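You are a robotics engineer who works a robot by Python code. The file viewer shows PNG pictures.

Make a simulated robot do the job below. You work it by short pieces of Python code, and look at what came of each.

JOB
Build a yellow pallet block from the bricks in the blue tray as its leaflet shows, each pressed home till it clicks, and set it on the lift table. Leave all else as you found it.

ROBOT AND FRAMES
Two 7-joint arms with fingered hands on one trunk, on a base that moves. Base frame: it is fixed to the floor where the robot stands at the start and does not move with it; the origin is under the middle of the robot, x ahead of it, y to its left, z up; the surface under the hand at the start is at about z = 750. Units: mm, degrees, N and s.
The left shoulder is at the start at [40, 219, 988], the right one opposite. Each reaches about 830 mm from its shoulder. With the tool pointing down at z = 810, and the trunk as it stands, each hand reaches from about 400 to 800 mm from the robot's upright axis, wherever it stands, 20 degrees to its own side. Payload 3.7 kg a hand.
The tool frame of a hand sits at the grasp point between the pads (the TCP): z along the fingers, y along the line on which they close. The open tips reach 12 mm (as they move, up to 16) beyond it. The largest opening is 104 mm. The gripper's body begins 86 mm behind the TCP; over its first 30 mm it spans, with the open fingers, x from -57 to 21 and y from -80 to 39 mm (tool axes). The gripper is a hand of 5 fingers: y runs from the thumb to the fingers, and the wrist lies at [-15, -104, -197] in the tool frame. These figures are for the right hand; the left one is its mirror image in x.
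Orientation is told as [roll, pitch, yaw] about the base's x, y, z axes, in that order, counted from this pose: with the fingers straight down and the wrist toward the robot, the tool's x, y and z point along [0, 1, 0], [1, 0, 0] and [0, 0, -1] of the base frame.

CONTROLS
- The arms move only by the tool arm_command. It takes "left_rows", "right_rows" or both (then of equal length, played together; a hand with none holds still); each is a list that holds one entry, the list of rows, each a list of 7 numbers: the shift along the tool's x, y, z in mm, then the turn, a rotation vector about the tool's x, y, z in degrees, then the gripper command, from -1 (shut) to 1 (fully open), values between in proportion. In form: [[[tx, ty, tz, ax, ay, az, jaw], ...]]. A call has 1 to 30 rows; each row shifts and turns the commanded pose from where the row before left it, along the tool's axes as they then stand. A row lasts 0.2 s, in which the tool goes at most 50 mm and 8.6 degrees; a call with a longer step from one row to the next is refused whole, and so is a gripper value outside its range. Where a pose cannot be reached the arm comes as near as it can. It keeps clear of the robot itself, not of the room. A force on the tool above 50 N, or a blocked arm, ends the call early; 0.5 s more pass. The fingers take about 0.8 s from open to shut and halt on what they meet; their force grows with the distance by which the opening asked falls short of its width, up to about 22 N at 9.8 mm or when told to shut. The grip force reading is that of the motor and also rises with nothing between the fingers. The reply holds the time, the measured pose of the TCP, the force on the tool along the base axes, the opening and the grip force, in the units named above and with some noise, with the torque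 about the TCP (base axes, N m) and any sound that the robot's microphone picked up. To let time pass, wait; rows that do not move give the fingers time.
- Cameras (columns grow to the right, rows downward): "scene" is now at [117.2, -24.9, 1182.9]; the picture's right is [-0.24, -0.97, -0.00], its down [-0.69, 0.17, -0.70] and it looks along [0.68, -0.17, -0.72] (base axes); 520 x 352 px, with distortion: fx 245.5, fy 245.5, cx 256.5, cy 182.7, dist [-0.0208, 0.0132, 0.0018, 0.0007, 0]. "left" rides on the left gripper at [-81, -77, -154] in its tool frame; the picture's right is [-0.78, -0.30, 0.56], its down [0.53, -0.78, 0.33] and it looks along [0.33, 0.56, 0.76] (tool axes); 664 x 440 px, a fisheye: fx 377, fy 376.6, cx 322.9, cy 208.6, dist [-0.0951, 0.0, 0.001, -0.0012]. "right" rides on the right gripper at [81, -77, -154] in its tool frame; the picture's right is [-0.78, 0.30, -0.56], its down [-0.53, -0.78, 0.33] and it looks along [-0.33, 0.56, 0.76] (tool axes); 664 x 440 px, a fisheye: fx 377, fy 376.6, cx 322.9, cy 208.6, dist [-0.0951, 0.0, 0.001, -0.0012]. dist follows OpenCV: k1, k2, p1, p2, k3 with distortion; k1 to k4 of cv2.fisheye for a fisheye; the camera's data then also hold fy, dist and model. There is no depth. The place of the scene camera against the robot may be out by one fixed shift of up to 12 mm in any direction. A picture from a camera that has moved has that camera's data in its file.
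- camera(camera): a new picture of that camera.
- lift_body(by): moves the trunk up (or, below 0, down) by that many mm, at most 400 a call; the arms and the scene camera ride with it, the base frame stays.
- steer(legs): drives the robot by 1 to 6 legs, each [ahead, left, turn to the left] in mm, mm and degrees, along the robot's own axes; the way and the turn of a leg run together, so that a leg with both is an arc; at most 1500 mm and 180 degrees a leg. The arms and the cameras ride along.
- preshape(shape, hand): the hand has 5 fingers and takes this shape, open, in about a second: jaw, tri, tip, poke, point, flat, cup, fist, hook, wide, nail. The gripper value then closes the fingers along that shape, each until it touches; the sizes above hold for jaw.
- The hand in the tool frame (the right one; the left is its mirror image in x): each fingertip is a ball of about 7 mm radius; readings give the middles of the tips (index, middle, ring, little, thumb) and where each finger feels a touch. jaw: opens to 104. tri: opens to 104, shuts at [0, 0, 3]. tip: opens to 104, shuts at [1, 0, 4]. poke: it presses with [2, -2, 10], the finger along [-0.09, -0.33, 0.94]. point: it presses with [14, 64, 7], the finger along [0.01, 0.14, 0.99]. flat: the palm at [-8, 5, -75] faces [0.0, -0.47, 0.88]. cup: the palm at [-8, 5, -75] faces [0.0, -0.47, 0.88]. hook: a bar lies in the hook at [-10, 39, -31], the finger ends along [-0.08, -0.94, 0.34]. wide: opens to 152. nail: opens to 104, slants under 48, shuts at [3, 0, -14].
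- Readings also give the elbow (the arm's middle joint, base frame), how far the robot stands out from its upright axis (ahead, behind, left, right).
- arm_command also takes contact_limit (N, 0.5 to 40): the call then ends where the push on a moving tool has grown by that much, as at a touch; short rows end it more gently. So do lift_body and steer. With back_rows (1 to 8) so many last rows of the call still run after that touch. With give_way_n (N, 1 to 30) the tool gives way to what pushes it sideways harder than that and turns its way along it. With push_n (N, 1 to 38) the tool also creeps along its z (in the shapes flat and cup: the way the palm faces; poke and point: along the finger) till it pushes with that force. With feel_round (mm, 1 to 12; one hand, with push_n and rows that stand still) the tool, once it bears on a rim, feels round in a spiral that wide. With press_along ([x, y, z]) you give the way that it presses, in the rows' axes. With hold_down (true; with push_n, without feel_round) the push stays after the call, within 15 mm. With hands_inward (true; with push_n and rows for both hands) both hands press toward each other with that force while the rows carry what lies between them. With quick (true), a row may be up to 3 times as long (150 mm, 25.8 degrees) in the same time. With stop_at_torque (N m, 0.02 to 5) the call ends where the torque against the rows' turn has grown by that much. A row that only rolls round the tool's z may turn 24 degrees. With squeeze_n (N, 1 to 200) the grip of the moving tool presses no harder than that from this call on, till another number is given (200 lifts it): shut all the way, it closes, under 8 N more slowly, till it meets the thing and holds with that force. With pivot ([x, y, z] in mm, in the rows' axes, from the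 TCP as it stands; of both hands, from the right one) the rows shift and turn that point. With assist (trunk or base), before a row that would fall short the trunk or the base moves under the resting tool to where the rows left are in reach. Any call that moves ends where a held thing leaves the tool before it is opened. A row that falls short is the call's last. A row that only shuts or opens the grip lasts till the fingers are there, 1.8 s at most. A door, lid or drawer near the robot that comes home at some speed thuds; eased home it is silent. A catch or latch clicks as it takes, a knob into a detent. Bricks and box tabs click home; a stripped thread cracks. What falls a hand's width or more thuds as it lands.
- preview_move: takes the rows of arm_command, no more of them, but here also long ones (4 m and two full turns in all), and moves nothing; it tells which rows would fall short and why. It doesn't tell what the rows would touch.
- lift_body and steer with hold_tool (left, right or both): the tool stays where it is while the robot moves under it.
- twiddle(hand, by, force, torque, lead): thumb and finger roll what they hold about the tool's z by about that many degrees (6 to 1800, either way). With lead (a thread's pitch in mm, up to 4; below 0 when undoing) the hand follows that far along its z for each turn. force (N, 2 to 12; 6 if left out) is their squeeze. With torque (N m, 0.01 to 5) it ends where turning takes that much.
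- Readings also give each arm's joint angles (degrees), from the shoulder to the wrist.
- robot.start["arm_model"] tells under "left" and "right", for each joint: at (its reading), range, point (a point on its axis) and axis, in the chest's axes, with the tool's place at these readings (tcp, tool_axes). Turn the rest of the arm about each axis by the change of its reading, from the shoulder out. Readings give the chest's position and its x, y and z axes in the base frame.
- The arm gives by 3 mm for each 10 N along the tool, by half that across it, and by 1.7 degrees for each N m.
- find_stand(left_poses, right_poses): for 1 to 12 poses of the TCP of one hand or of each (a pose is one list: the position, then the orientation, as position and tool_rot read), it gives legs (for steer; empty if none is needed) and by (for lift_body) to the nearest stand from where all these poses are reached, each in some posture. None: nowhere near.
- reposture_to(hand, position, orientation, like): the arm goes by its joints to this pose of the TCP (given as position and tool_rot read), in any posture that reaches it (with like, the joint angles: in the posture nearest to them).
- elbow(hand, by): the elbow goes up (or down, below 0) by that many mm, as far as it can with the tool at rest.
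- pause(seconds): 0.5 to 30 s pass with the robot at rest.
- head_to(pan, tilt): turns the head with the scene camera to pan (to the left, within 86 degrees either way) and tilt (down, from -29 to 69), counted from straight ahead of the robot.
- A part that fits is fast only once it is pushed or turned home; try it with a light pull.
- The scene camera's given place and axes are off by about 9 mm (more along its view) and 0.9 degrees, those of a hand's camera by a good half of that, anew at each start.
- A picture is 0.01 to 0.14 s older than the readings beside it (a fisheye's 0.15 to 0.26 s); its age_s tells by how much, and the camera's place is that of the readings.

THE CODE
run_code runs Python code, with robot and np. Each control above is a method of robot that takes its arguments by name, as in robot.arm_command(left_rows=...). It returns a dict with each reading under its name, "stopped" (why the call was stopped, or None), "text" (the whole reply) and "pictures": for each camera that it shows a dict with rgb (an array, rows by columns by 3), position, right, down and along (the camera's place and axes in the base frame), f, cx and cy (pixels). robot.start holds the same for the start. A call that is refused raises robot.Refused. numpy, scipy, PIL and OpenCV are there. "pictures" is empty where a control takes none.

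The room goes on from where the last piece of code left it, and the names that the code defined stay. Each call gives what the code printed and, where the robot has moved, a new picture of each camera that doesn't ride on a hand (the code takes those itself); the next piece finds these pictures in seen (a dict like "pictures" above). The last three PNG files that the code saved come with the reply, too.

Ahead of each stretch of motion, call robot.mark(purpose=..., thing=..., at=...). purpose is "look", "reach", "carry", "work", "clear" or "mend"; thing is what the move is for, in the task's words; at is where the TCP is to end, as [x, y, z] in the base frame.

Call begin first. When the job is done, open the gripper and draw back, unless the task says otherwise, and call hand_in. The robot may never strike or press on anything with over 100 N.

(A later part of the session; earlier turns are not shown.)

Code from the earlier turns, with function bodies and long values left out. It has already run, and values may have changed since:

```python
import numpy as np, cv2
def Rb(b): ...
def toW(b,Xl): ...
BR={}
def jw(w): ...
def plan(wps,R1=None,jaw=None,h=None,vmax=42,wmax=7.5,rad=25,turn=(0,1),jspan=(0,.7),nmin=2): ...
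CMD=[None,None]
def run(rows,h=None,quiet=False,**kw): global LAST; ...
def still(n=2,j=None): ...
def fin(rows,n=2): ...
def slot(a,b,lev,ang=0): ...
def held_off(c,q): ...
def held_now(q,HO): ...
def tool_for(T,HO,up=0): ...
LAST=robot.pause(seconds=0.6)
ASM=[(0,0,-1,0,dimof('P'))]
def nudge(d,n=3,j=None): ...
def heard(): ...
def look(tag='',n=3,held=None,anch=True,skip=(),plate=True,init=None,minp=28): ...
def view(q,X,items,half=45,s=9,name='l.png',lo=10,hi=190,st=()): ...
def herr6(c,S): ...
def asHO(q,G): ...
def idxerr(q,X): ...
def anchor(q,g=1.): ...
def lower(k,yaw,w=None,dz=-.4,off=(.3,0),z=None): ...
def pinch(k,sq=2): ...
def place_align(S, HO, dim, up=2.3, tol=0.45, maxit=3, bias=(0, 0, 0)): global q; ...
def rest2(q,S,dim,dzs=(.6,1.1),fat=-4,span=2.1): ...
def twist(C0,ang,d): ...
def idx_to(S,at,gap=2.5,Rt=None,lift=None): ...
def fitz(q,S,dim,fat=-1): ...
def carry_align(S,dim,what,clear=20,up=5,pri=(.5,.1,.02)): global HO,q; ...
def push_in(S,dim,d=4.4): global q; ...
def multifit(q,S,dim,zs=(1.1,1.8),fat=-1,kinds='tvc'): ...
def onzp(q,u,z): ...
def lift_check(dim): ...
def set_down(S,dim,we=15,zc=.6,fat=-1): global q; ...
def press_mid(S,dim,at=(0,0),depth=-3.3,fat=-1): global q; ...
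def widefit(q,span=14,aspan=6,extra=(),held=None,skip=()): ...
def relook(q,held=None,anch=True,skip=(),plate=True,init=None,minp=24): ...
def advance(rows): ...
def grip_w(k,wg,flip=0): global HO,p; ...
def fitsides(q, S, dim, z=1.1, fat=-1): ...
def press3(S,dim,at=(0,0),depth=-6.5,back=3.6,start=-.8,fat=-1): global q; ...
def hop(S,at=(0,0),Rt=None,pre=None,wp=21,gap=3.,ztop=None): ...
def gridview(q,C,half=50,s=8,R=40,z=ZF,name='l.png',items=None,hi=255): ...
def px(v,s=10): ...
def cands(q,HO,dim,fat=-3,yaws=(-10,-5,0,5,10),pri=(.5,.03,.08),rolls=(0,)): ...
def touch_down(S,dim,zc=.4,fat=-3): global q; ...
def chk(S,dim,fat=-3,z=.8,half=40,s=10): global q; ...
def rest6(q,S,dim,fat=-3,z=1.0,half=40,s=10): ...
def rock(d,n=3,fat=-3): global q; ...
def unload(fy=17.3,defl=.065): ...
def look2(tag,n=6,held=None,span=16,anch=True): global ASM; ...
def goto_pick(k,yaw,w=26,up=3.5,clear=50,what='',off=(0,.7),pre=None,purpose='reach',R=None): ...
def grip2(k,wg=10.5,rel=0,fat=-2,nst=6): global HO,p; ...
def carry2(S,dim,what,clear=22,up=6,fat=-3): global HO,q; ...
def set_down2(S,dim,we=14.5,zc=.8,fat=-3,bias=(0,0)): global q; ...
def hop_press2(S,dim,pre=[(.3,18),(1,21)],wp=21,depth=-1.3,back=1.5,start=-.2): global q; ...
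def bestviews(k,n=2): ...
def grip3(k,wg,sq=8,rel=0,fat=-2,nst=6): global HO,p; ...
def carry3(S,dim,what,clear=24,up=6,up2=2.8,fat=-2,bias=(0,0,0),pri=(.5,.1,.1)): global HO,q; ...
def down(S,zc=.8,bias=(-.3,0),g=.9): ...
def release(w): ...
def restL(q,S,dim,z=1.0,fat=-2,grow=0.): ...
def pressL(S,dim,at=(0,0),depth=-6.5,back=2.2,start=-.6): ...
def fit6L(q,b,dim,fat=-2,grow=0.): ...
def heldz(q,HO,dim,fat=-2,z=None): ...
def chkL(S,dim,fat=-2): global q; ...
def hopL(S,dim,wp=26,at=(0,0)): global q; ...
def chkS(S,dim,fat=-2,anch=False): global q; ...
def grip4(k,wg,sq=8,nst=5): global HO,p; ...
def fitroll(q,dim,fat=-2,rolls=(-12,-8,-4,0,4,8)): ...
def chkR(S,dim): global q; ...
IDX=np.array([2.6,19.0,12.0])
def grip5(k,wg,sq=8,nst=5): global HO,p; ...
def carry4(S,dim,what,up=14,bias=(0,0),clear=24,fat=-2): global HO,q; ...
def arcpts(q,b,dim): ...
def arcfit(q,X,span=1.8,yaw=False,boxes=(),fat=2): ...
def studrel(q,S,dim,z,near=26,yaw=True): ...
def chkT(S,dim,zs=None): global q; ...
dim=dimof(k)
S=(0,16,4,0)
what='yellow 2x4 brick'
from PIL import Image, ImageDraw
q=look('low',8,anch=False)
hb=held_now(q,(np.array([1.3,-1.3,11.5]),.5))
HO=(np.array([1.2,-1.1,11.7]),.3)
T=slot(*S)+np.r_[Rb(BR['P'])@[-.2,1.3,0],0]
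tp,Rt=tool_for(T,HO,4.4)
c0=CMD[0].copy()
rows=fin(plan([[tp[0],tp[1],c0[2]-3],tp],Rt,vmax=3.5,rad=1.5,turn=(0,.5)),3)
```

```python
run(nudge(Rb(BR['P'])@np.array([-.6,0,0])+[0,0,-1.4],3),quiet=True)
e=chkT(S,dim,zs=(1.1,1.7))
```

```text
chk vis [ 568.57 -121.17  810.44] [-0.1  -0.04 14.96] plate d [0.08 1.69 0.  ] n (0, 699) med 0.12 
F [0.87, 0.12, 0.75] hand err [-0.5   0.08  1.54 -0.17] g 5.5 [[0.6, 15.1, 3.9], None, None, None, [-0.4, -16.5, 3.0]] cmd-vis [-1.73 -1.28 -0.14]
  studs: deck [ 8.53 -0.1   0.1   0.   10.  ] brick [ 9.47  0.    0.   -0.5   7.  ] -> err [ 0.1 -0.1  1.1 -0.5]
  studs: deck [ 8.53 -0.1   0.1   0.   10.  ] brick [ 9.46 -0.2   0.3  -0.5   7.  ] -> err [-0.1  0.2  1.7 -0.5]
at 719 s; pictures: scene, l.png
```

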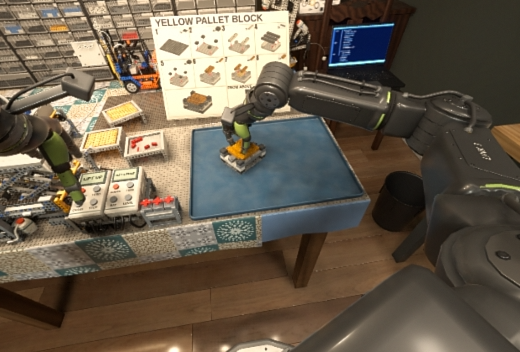

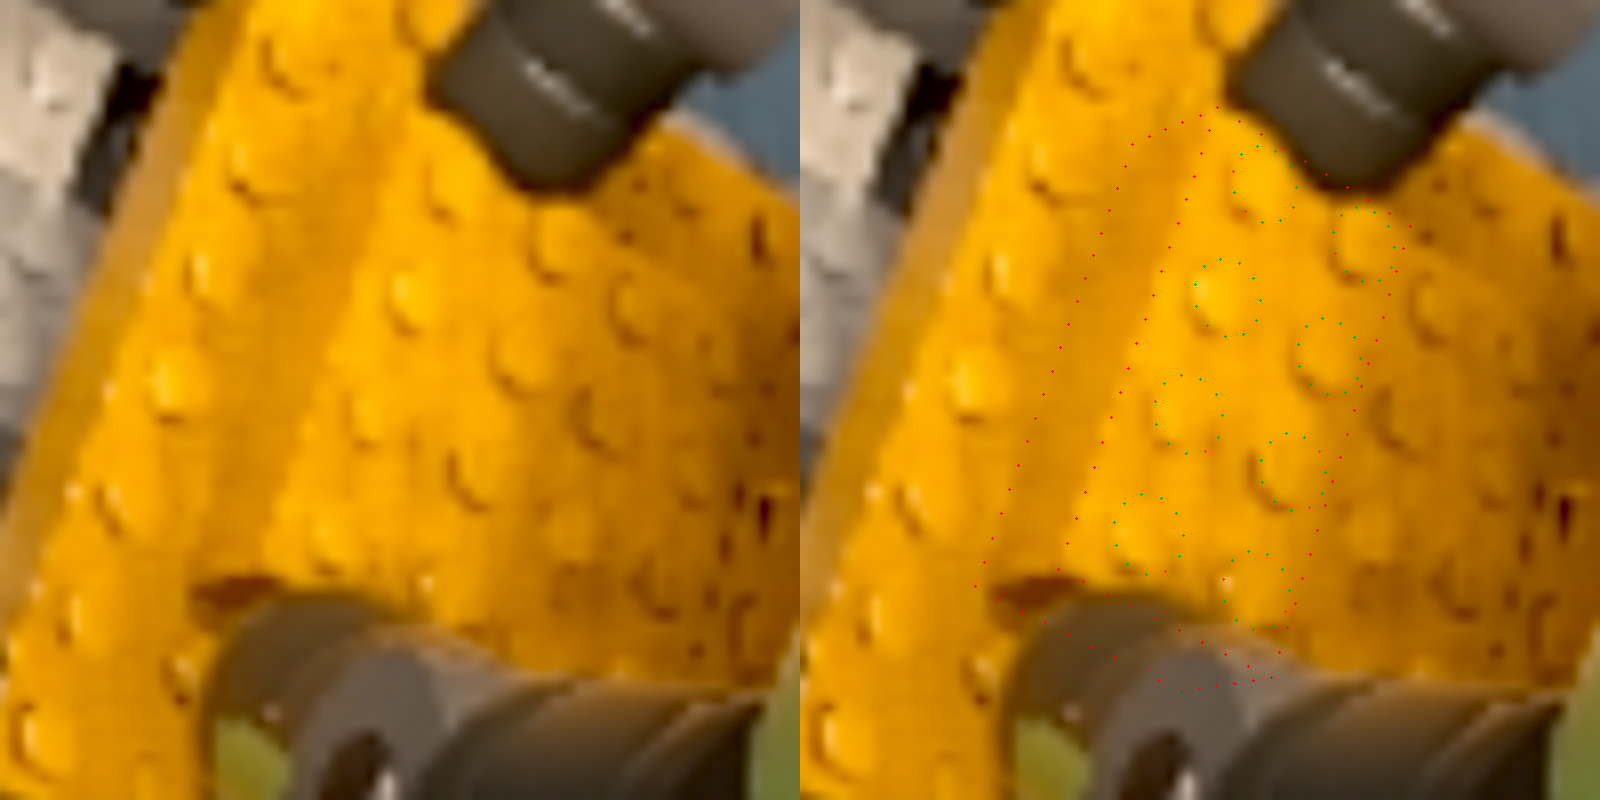

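```python
robot.mark(purpose='clear',thing=what,at=[round(x) for x in CMD[0]+[0,0,2]])
run(still(2,jw(35))+[nudge([0,0,.9],0,jw(41))[0],nudge([0,0,.9],0,jw(46))[0]]+still(2,jw(46)),squeeze_n=200,quiet=True)
ft=np.array(LAST['right_fingertips']); print('released',ft[0],ft[4],LAST.get('right_touch'),LAST['right_mean force'])
if not LAST.get('right_touch'):
    q=look('rel',8,anch=False); studrel(q,S,dim,1.7)
    e=hopL(S,dim); studrel(q,S,dim,1.7)
```

```text
released [-0.1 30.6  3.8] [  0.1 -30.7   2.9] None [-0.57, 0.18, -0.21]
rel vis [ 569.53 -121.47  811.16] [-0.04  0.03 15.12] plate d [ 0.11 -0.05  0.81] n (0, 721) med 0.13 
  studs: deck [ 6.59 -0.1   0.    0.   13.  ] brick [9.  0.3 0.  1.  8. ] -> err [0.4 0.  1.7 1. ]
t 723.8 p [550.9, -123.9, 821.7] [0.1, -0.1, 15.1] F [-0.1, -0.9, 0.3] T [0.0, 0.01, 0.01] w 26.9 g 0.2 idx [-0.4, 19.8, 3.7] th [-0.3, -19.4, 3.3]   {'mean force': [0.07, 0.02, -0.1]}
hop vis [ 551.56 -128.25  823.97] [-0.1  -0.03 15.14] plate d [-0.49 -1.36 -0.  ] n (0, 697) med 0.15   vis-cmd [ 1.64 -0.49  0.27] [-0.09 -0.06  0.24]
  multi [ 0.49 -0.07  1.7   0.75] 0.2 48
idx [ 1.44 -0.87  5.18] [-0.4 19.8  3.7]
  studs: deck [ 8.08  0.    0.1   0.   11.  ] brick [ 7.56  0.5  -0.2   2.    6.  ] -> err [ 0.5 -0.3  1.7  2. ]
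at 724 s; pictures: scene, l.png
```

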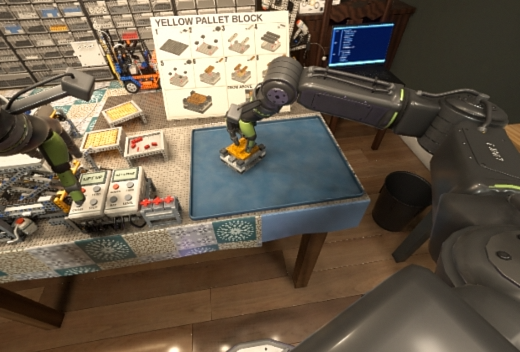

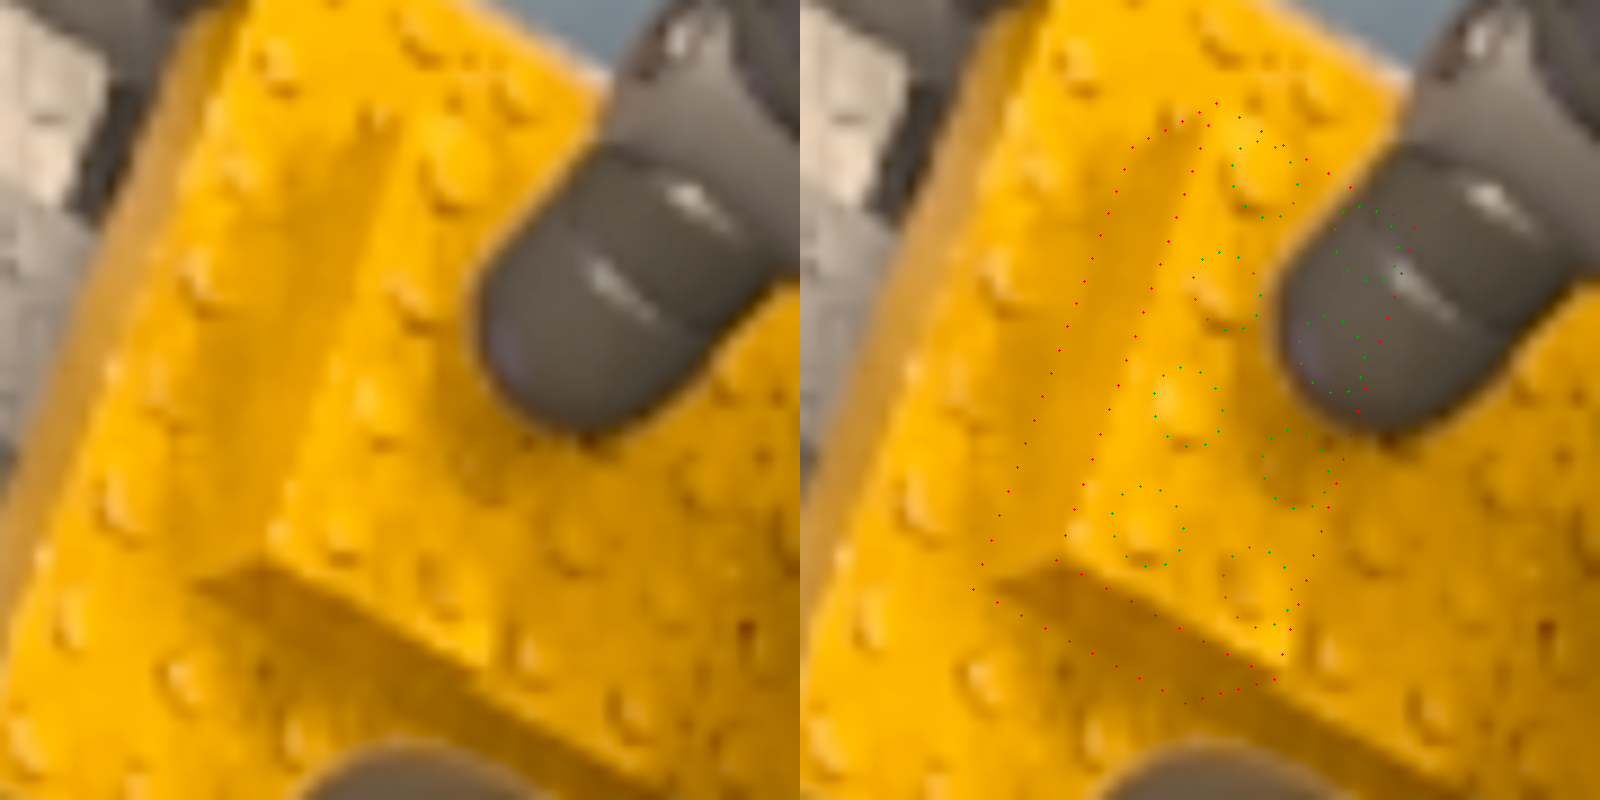

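```python
X=toW(slot(*S),np.array([.5,0,9.6])); y=CMD[1][:,1]*[1,1,0]; xl=CMD[1][:,0]*[1,1,0]
res=CMD[0]-q['vt']; print(res)
d=X-(q['vt']+CMD[1]@IDX); d[2]=0
zc=X[2]+1.1+1.2+12.1; z0=q['vt'][2]
run([nudge(d+[0,0,zc+1.0-z0],0)[0],nudge([0,0,-1.0],0)[0],nudge([0,0,-.6],0)[0]]+still(3))
q=look('touch',10,anch=False); studrel(q,S,dim,1.7); c=multifit(q,S,dim,zs=(1.7,),fat=-2,kinds='tvcb')[0]; print(idxerr(q,toW(slot(*S),np.array([0,0,9.6]))))
```

```text
[-0.65755803  0.19592834 -0.10903202]
t 725.5 p [549.9, -124.3, 819.8] [0.1, -0.3, 15.1] F [-0.7, 0.7, 3.8] T [0.0, -0.07, -0.04] w 24.0 g 0.1 idx [-0.4, 19.8, 3.7] th [-0.1, -21.1, 2.6]   {'mean force': [-0.01, 0.28, 2.74], 'touch': [[-0.4, 20.9, 12.2], None, None, None, None]}
touch vis [ 550.1  -127.46  821.43] [-0.06 -0.2  15.19] plate d [0.12 1.16 0.  ] n (0, 657) med 0.15 
  studs: deck [ 8.31  0.    0.    0.   11.  ] brick [ 9.   0.   0.2 -0.5  6. ] -> err [ 0.   0.2  1.7 -0.5]
  multi [-0.11  0.09  1.7  -0.  ] 0.12 46
[0.70348186 0.41721589 2.69623076]
at 725 s; pictures: scene
```

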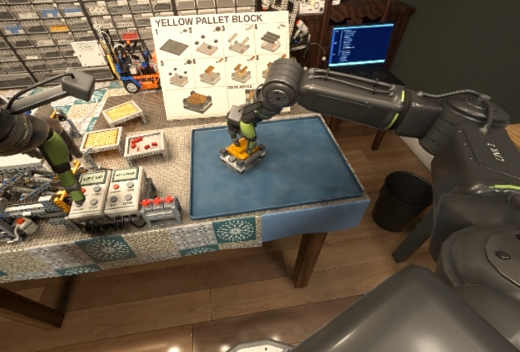

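```python
tot=CMD[0][2]-(X[2]-9.5); print(tot)
rows=[nudge(np.array([0,0,-tot*f])-y*4.6*f-xl*.5*f,0)[0] for f in (.14,.2,.21,.18,.13,.09,.05)]
run(rows+still(2)); ok=bool(heard()); print('click',ok)
q=look('pressed',8,anch=False); c=fitz(q,S,dim,-2)
T=slot(*S); view(q,T,[(T,dim)],60,6.6,hi=255)
```

```text
23.190481126150644
t 727.4 p [550.0, -124.6, 816.7] [-0.1, -3.2, 15.1] F [2.1, -0.7, 31.2] T [0.16, -0.67, -0.03] w 25.4 g 0.1 idx [-0.4, 19.8, 3.7] th [-0.1, -21.1, 2.6]  ['heard: click'] {'mean force': [1.95, -0.79, 31.01], 'touch': [[-1.0, 21.3, 10.9], None, None, None, None]}
click True
pressed vis [ 548.85 -127.84  818.19] [-0.28 -2.91 15.01] plate d [-0.73 -0.54 -0.1 ] n (0, 660) med 0.14 
  fitz z -0.29 tilt [0.17 0.29] e 0.21 53
at 727 s; pictures: scene, l.png
```

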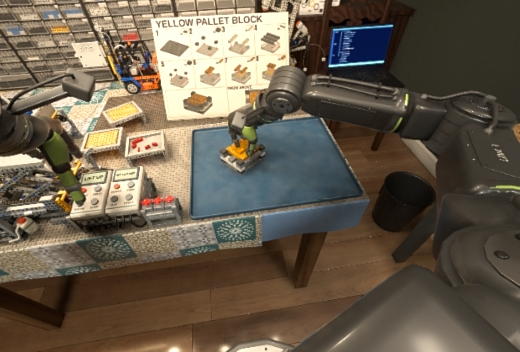

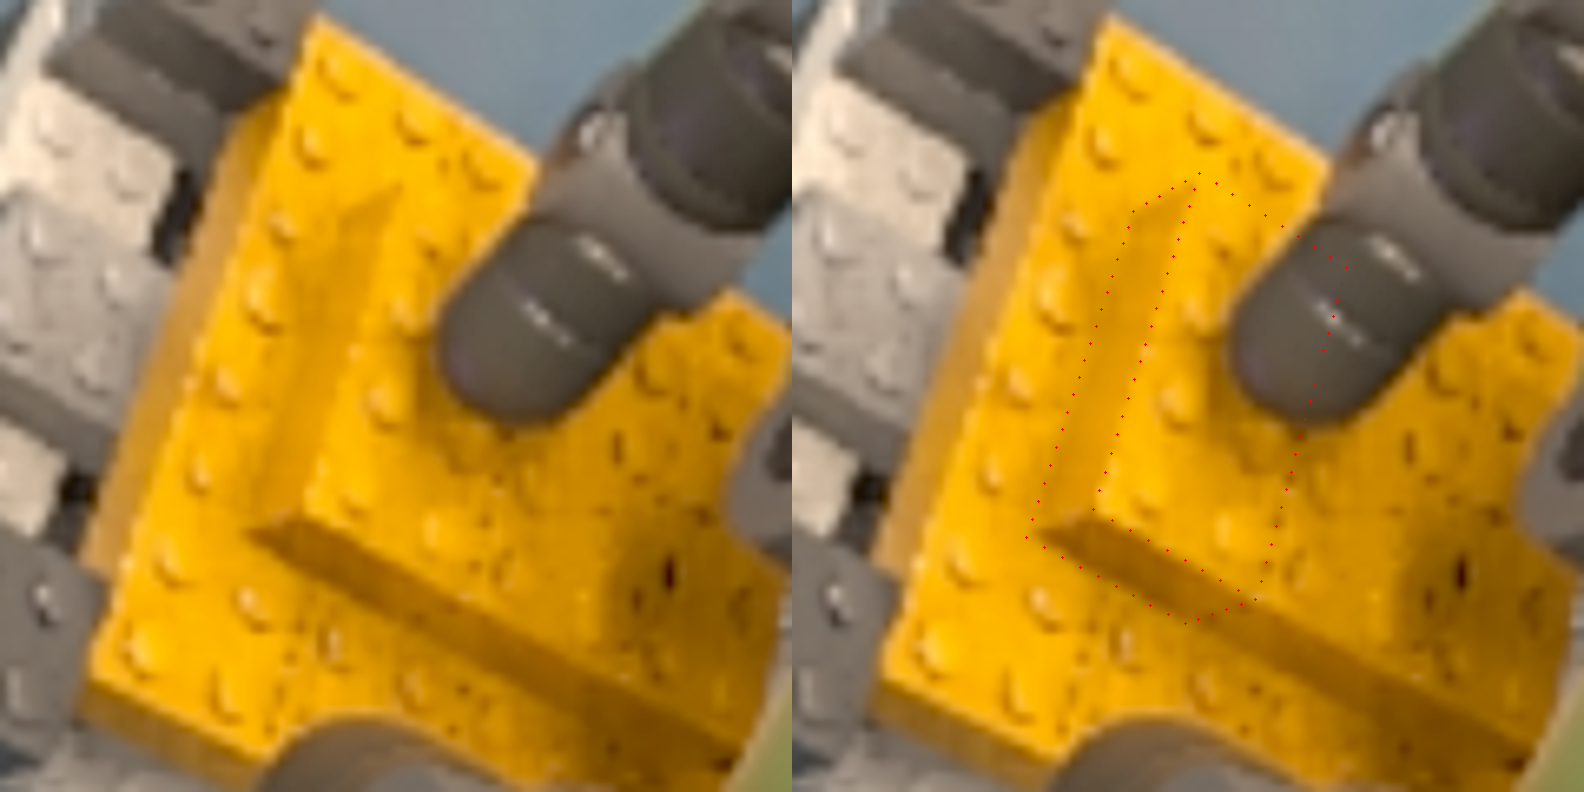

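```python
ASM.append((0,16,4,0,dim)); print(len(ASM))
pre=unload(fy=19.8,defl=.06)
sv=[CMD[0].copy(),CMD[1].copy()]; advance(pre); c0=CMD[0].copy()
tp=np.r_[BR['P'][:2],862.]
robot.mark(purpose='clear',thing='yellow pallet block',at=[round(x) for x in tp])
rows=fin(pre+plan([c0+[0,0,22],tp],CMD[1],jaw=1.0,rad=10,jspan=(.45,1.),vmax=20),3)
CMD[0],CMD[1]=sv
run(rows)
q=look2('done',8)
Image.fromarray(np.clip(q['rgb'],0,255).astype(np.uint8)).resize((1328,880),Image.BICUBIC).save('r.png')
robot.mark(purpose='look',thing='lift table',at=[round(x) for x in CMD[0]])
r=robot.head_to(pan=22,tilt=42); print(r['stopped'])
pl=robot.camera(camera='left')['pictures']['left']; Image.fromarray(pl['rgb']).resize((1328,880),Image.BICUBIC).save('l.png')
```

```text
21
unload [  1.5   2.8 -21.8]
t 729.9 p [568.8, -133.2, 858.5] [0.1, -0.2, 15.1] F [0.6, -0.3, 0.0] T [-0.01, 0.01, 0.01] w 101.8 g 0.1 idx [0.4, 57.0, 2.6] th [0.1, -59.7, 1.1]   {'mean force': [0.16, -0.67, 0.06]}
[wide d [0.3 0.2 0.3] score 7.1] done vis [ 569.52 -136.09  861.62] [-0.06 -0.01 15.13] P [ 571.  -136.1  755.6   16.3] (0, 889) med 0.14   vis-cmd [-1.47  0.38 -0.38] [0.01 0.02 0.03]
None
at 732 s; pictures: scene, r.png, l.png
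```

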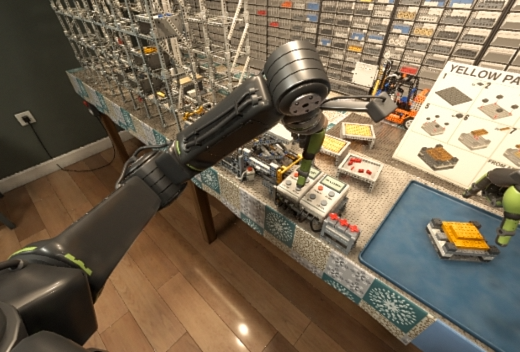

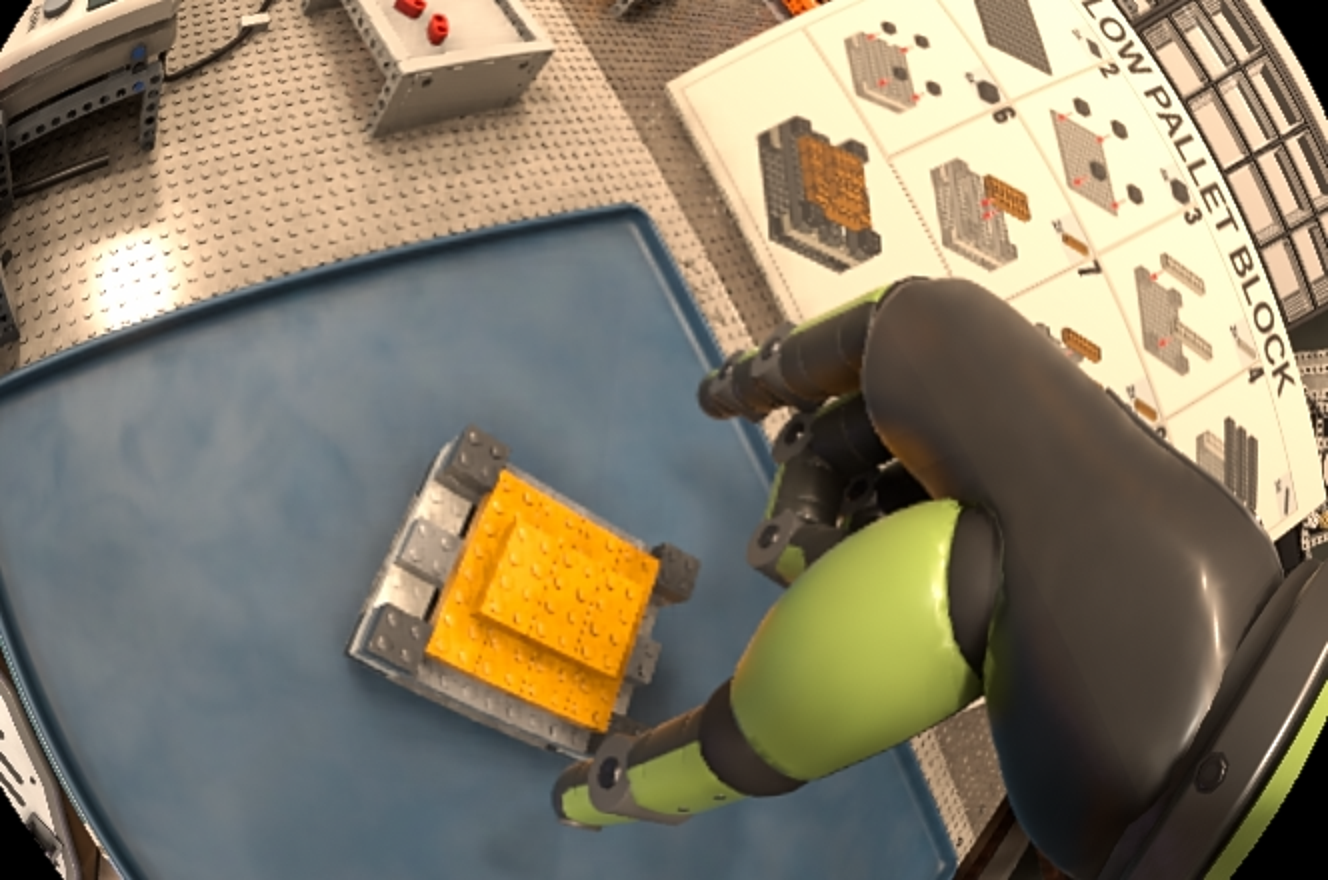

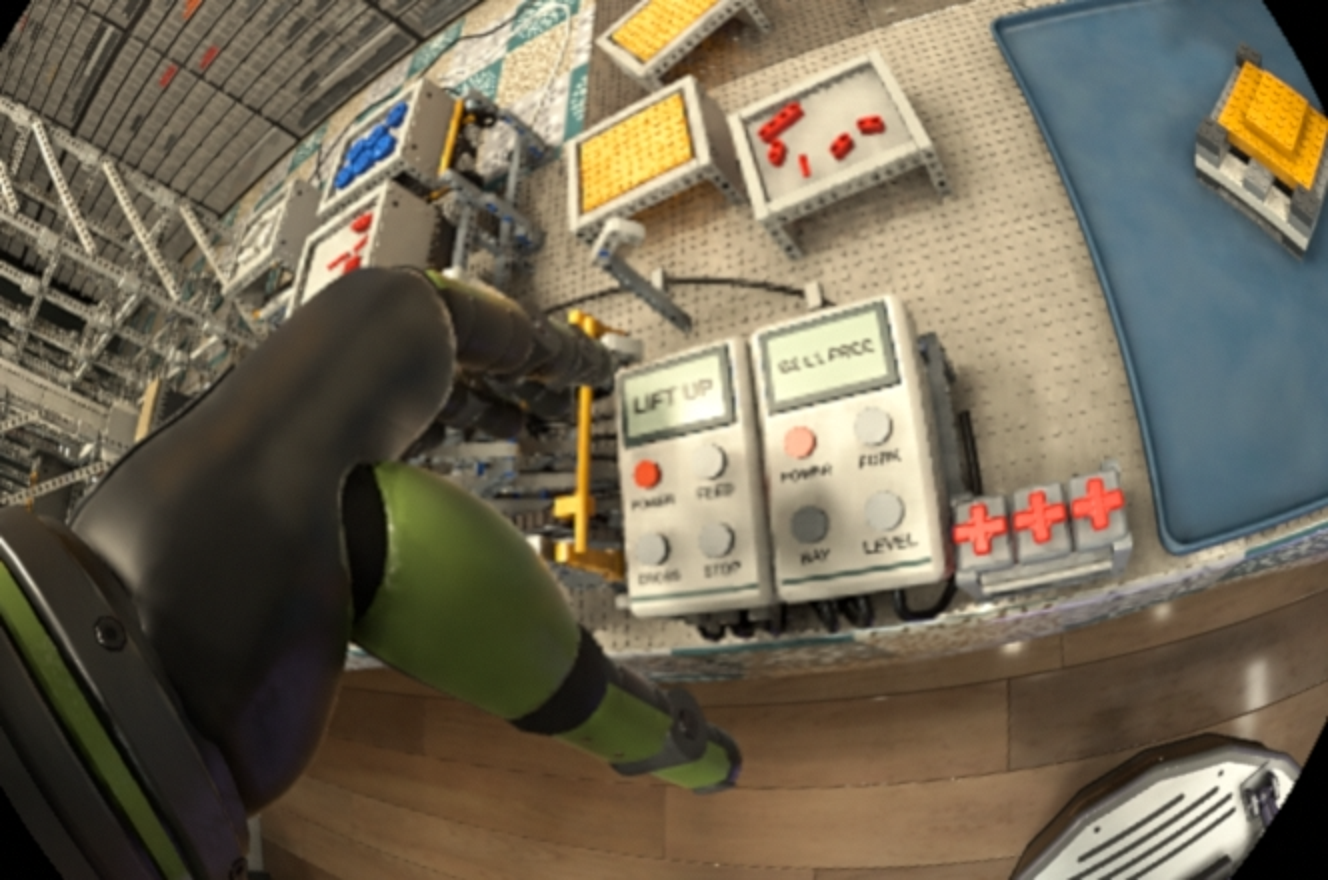

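```python
def avg(cam,n=8):
    ps=[robot.camera(camera=cam)['pictures'][cam] for i in range(n)]
    p=dict(ps[-1]); p['rgb']=np.mean([x['rgb'].astype(float) for x in ps],0); return p
def crop(p,x0,y0,x1,y1,s,name,gain=1.,gam=1.):
    a=np.clip(255*(np.clip(p['rgb'][y0:y1,x0:x1]*gain,0,255)/255)**gam,0,255).astype(np.uint8)
    Image.fromarray(a).resize((int((x1-x0)*s),int((y1-y0)*s)),Image.LANCZOS).save(name)
ps=avg('scene'); crop(ps,40,0,400,260,4,'s.png',gam=.85)
p0=robot.start['pictures']; print(p0.keys())
crop(dict(rgb=p0['scene']['rgb'].astype(float)),0,0,300,260,4.5,'s0.png',gam=.85)
pl=avg('left'); crop(pl,0,0,340,340,3.6,'l.png',gam=.85)
```

```text
dict_keys(['scene', 'right', 'left'])
at 732 s; pictures: s.png, s0.png, l.png
```

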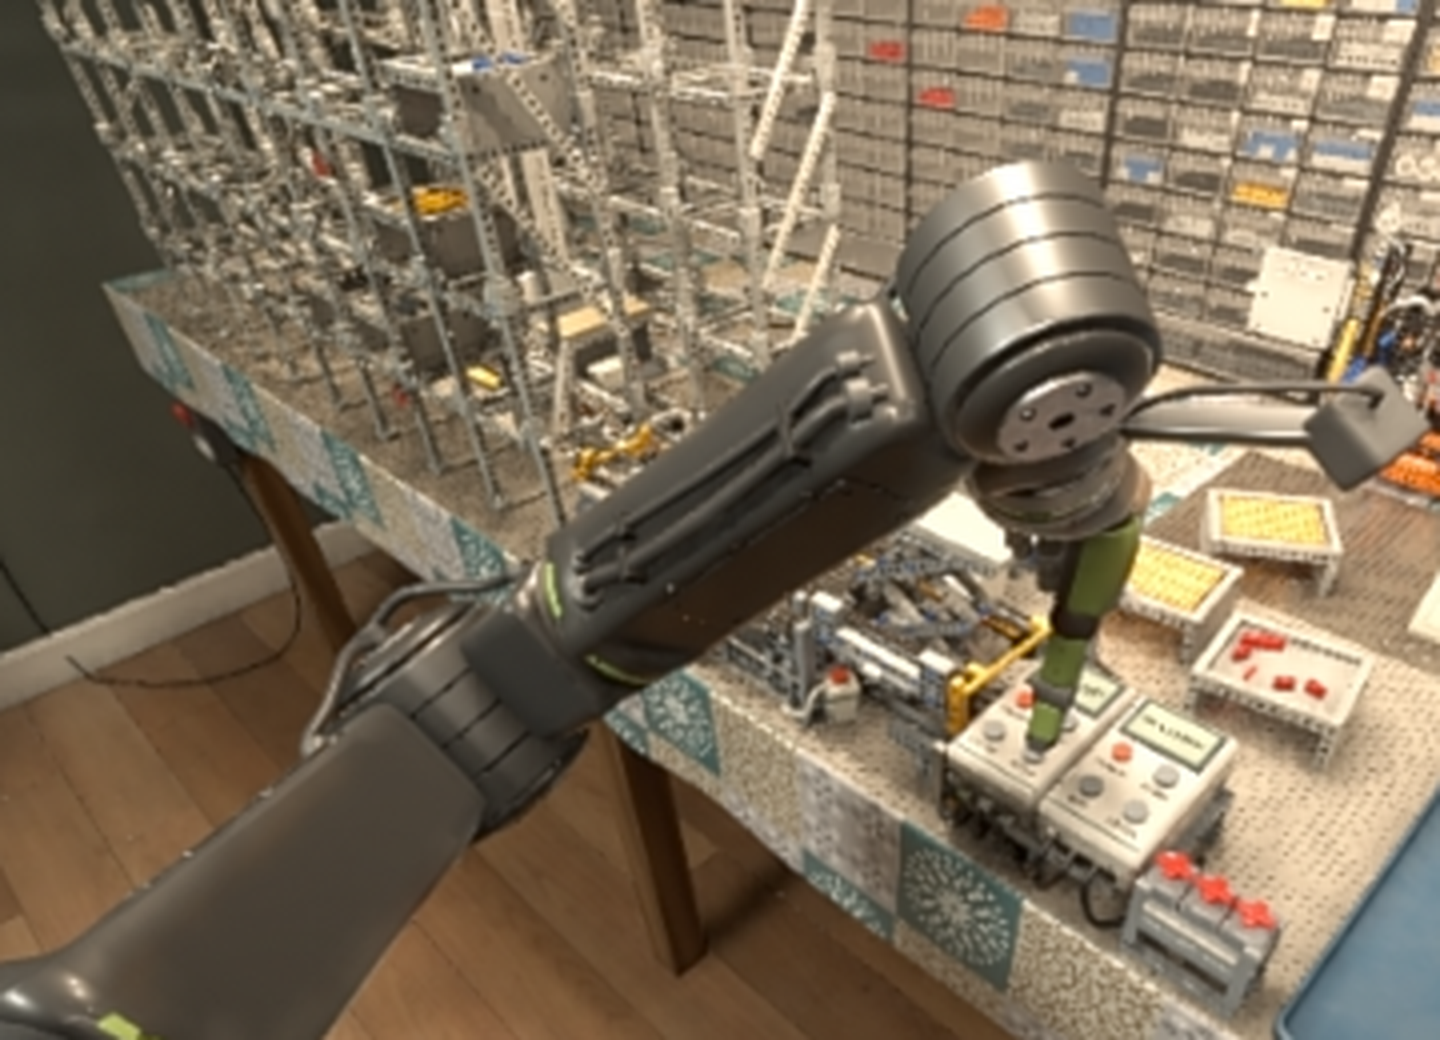

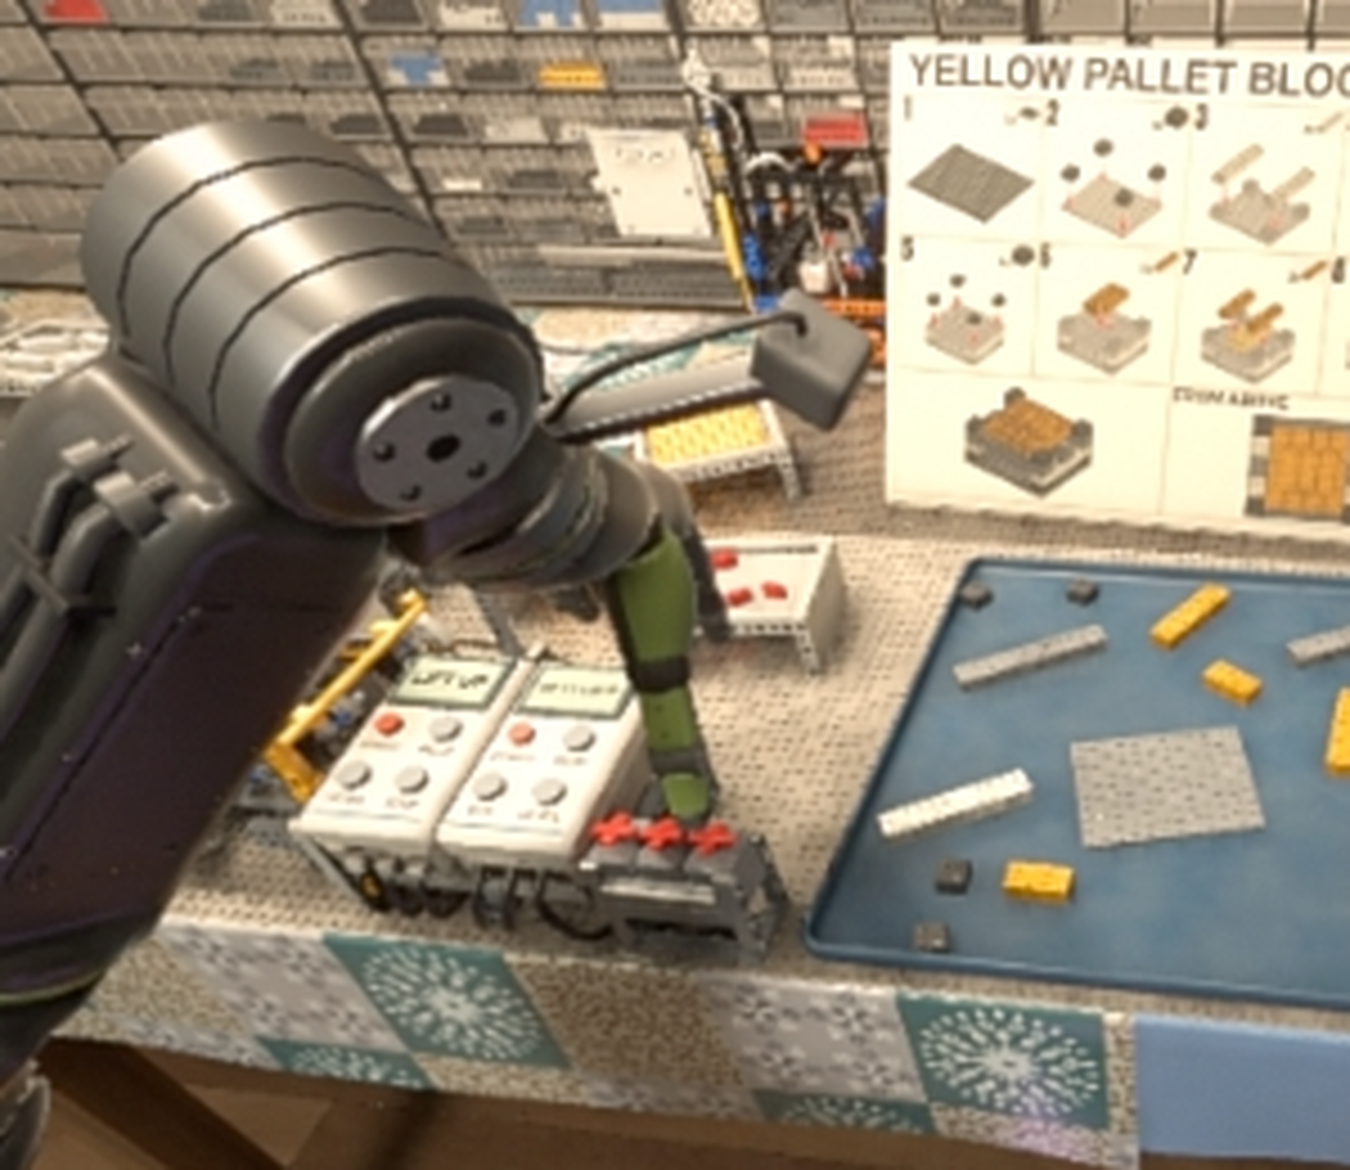

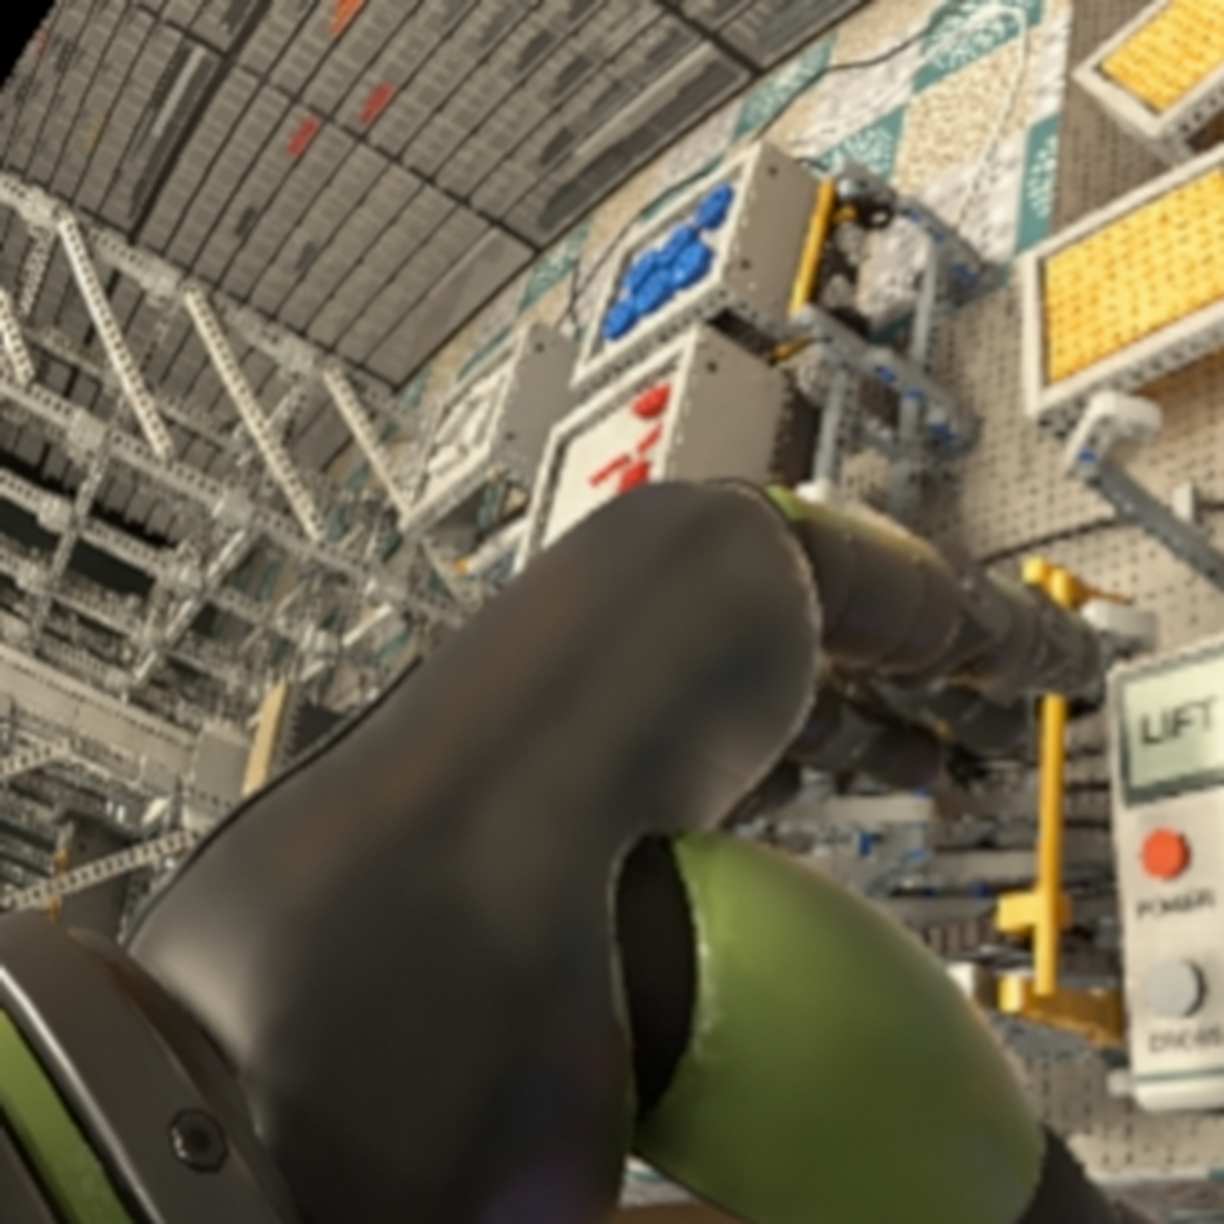

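```python
def smooth_rows(d_tool,n,j,rot=(0,0,0)):
    s=np.linspace(0,1,n+1); s=s*s*(3-2*s); ds=np.diff(s)
    return [[*[round(float(x*f),3) for x in d_tool],*[round(float(x*f),3) for x in rot],j] for f in ds]
pL=np.array(LAST['left_position']); tgt=np.array([470,425,950.]); d=tgt-pL
rows=smooth_rows([d[1],d[0],-d[2]],9,1.0)+[[0,0,0,0,0,0,1.0]]*2
t=robot.preview_move(left_rows=[rows])['text']; print(t)
if t.startswith('every row is in reach'):
    robot.mark(purpose='look',thing='lift table',at=[round(x) for x in tgt])
    r=robot.arm_command(left_rows=[rows]); print(r['stopped'],r['left_position'],r['left_elbow'],r['left_contact_force'],r['right_position'],r['chest position'])
    pl=avg('left'); crop(pl,0,0,664,440,2.2,'l.png',gam=.85)
    ps=avg('scene'); crop(ps,140,60,400,240,5.5,'s.png',gam=.85)
```

```text
every row is in reach
left fingertips at the last pose, as now bent (base frame): [[527.0, 420.0, 949.0], [528.0, 437.0, 948.0], [529.0, 454.0, 952.0], [526.0, 469.0, 971.0], [410.0, 427.0, 950.0]]
None [469.8, 428.3, 952.4] [197.3, 636.2, 1012.9] [0.3, -0.2, 0.2] [569.8, -130.9, 859.9] [22.2, 131.6, 1039.9]
at 734 s; pictures: scene, l.png, s.png
```

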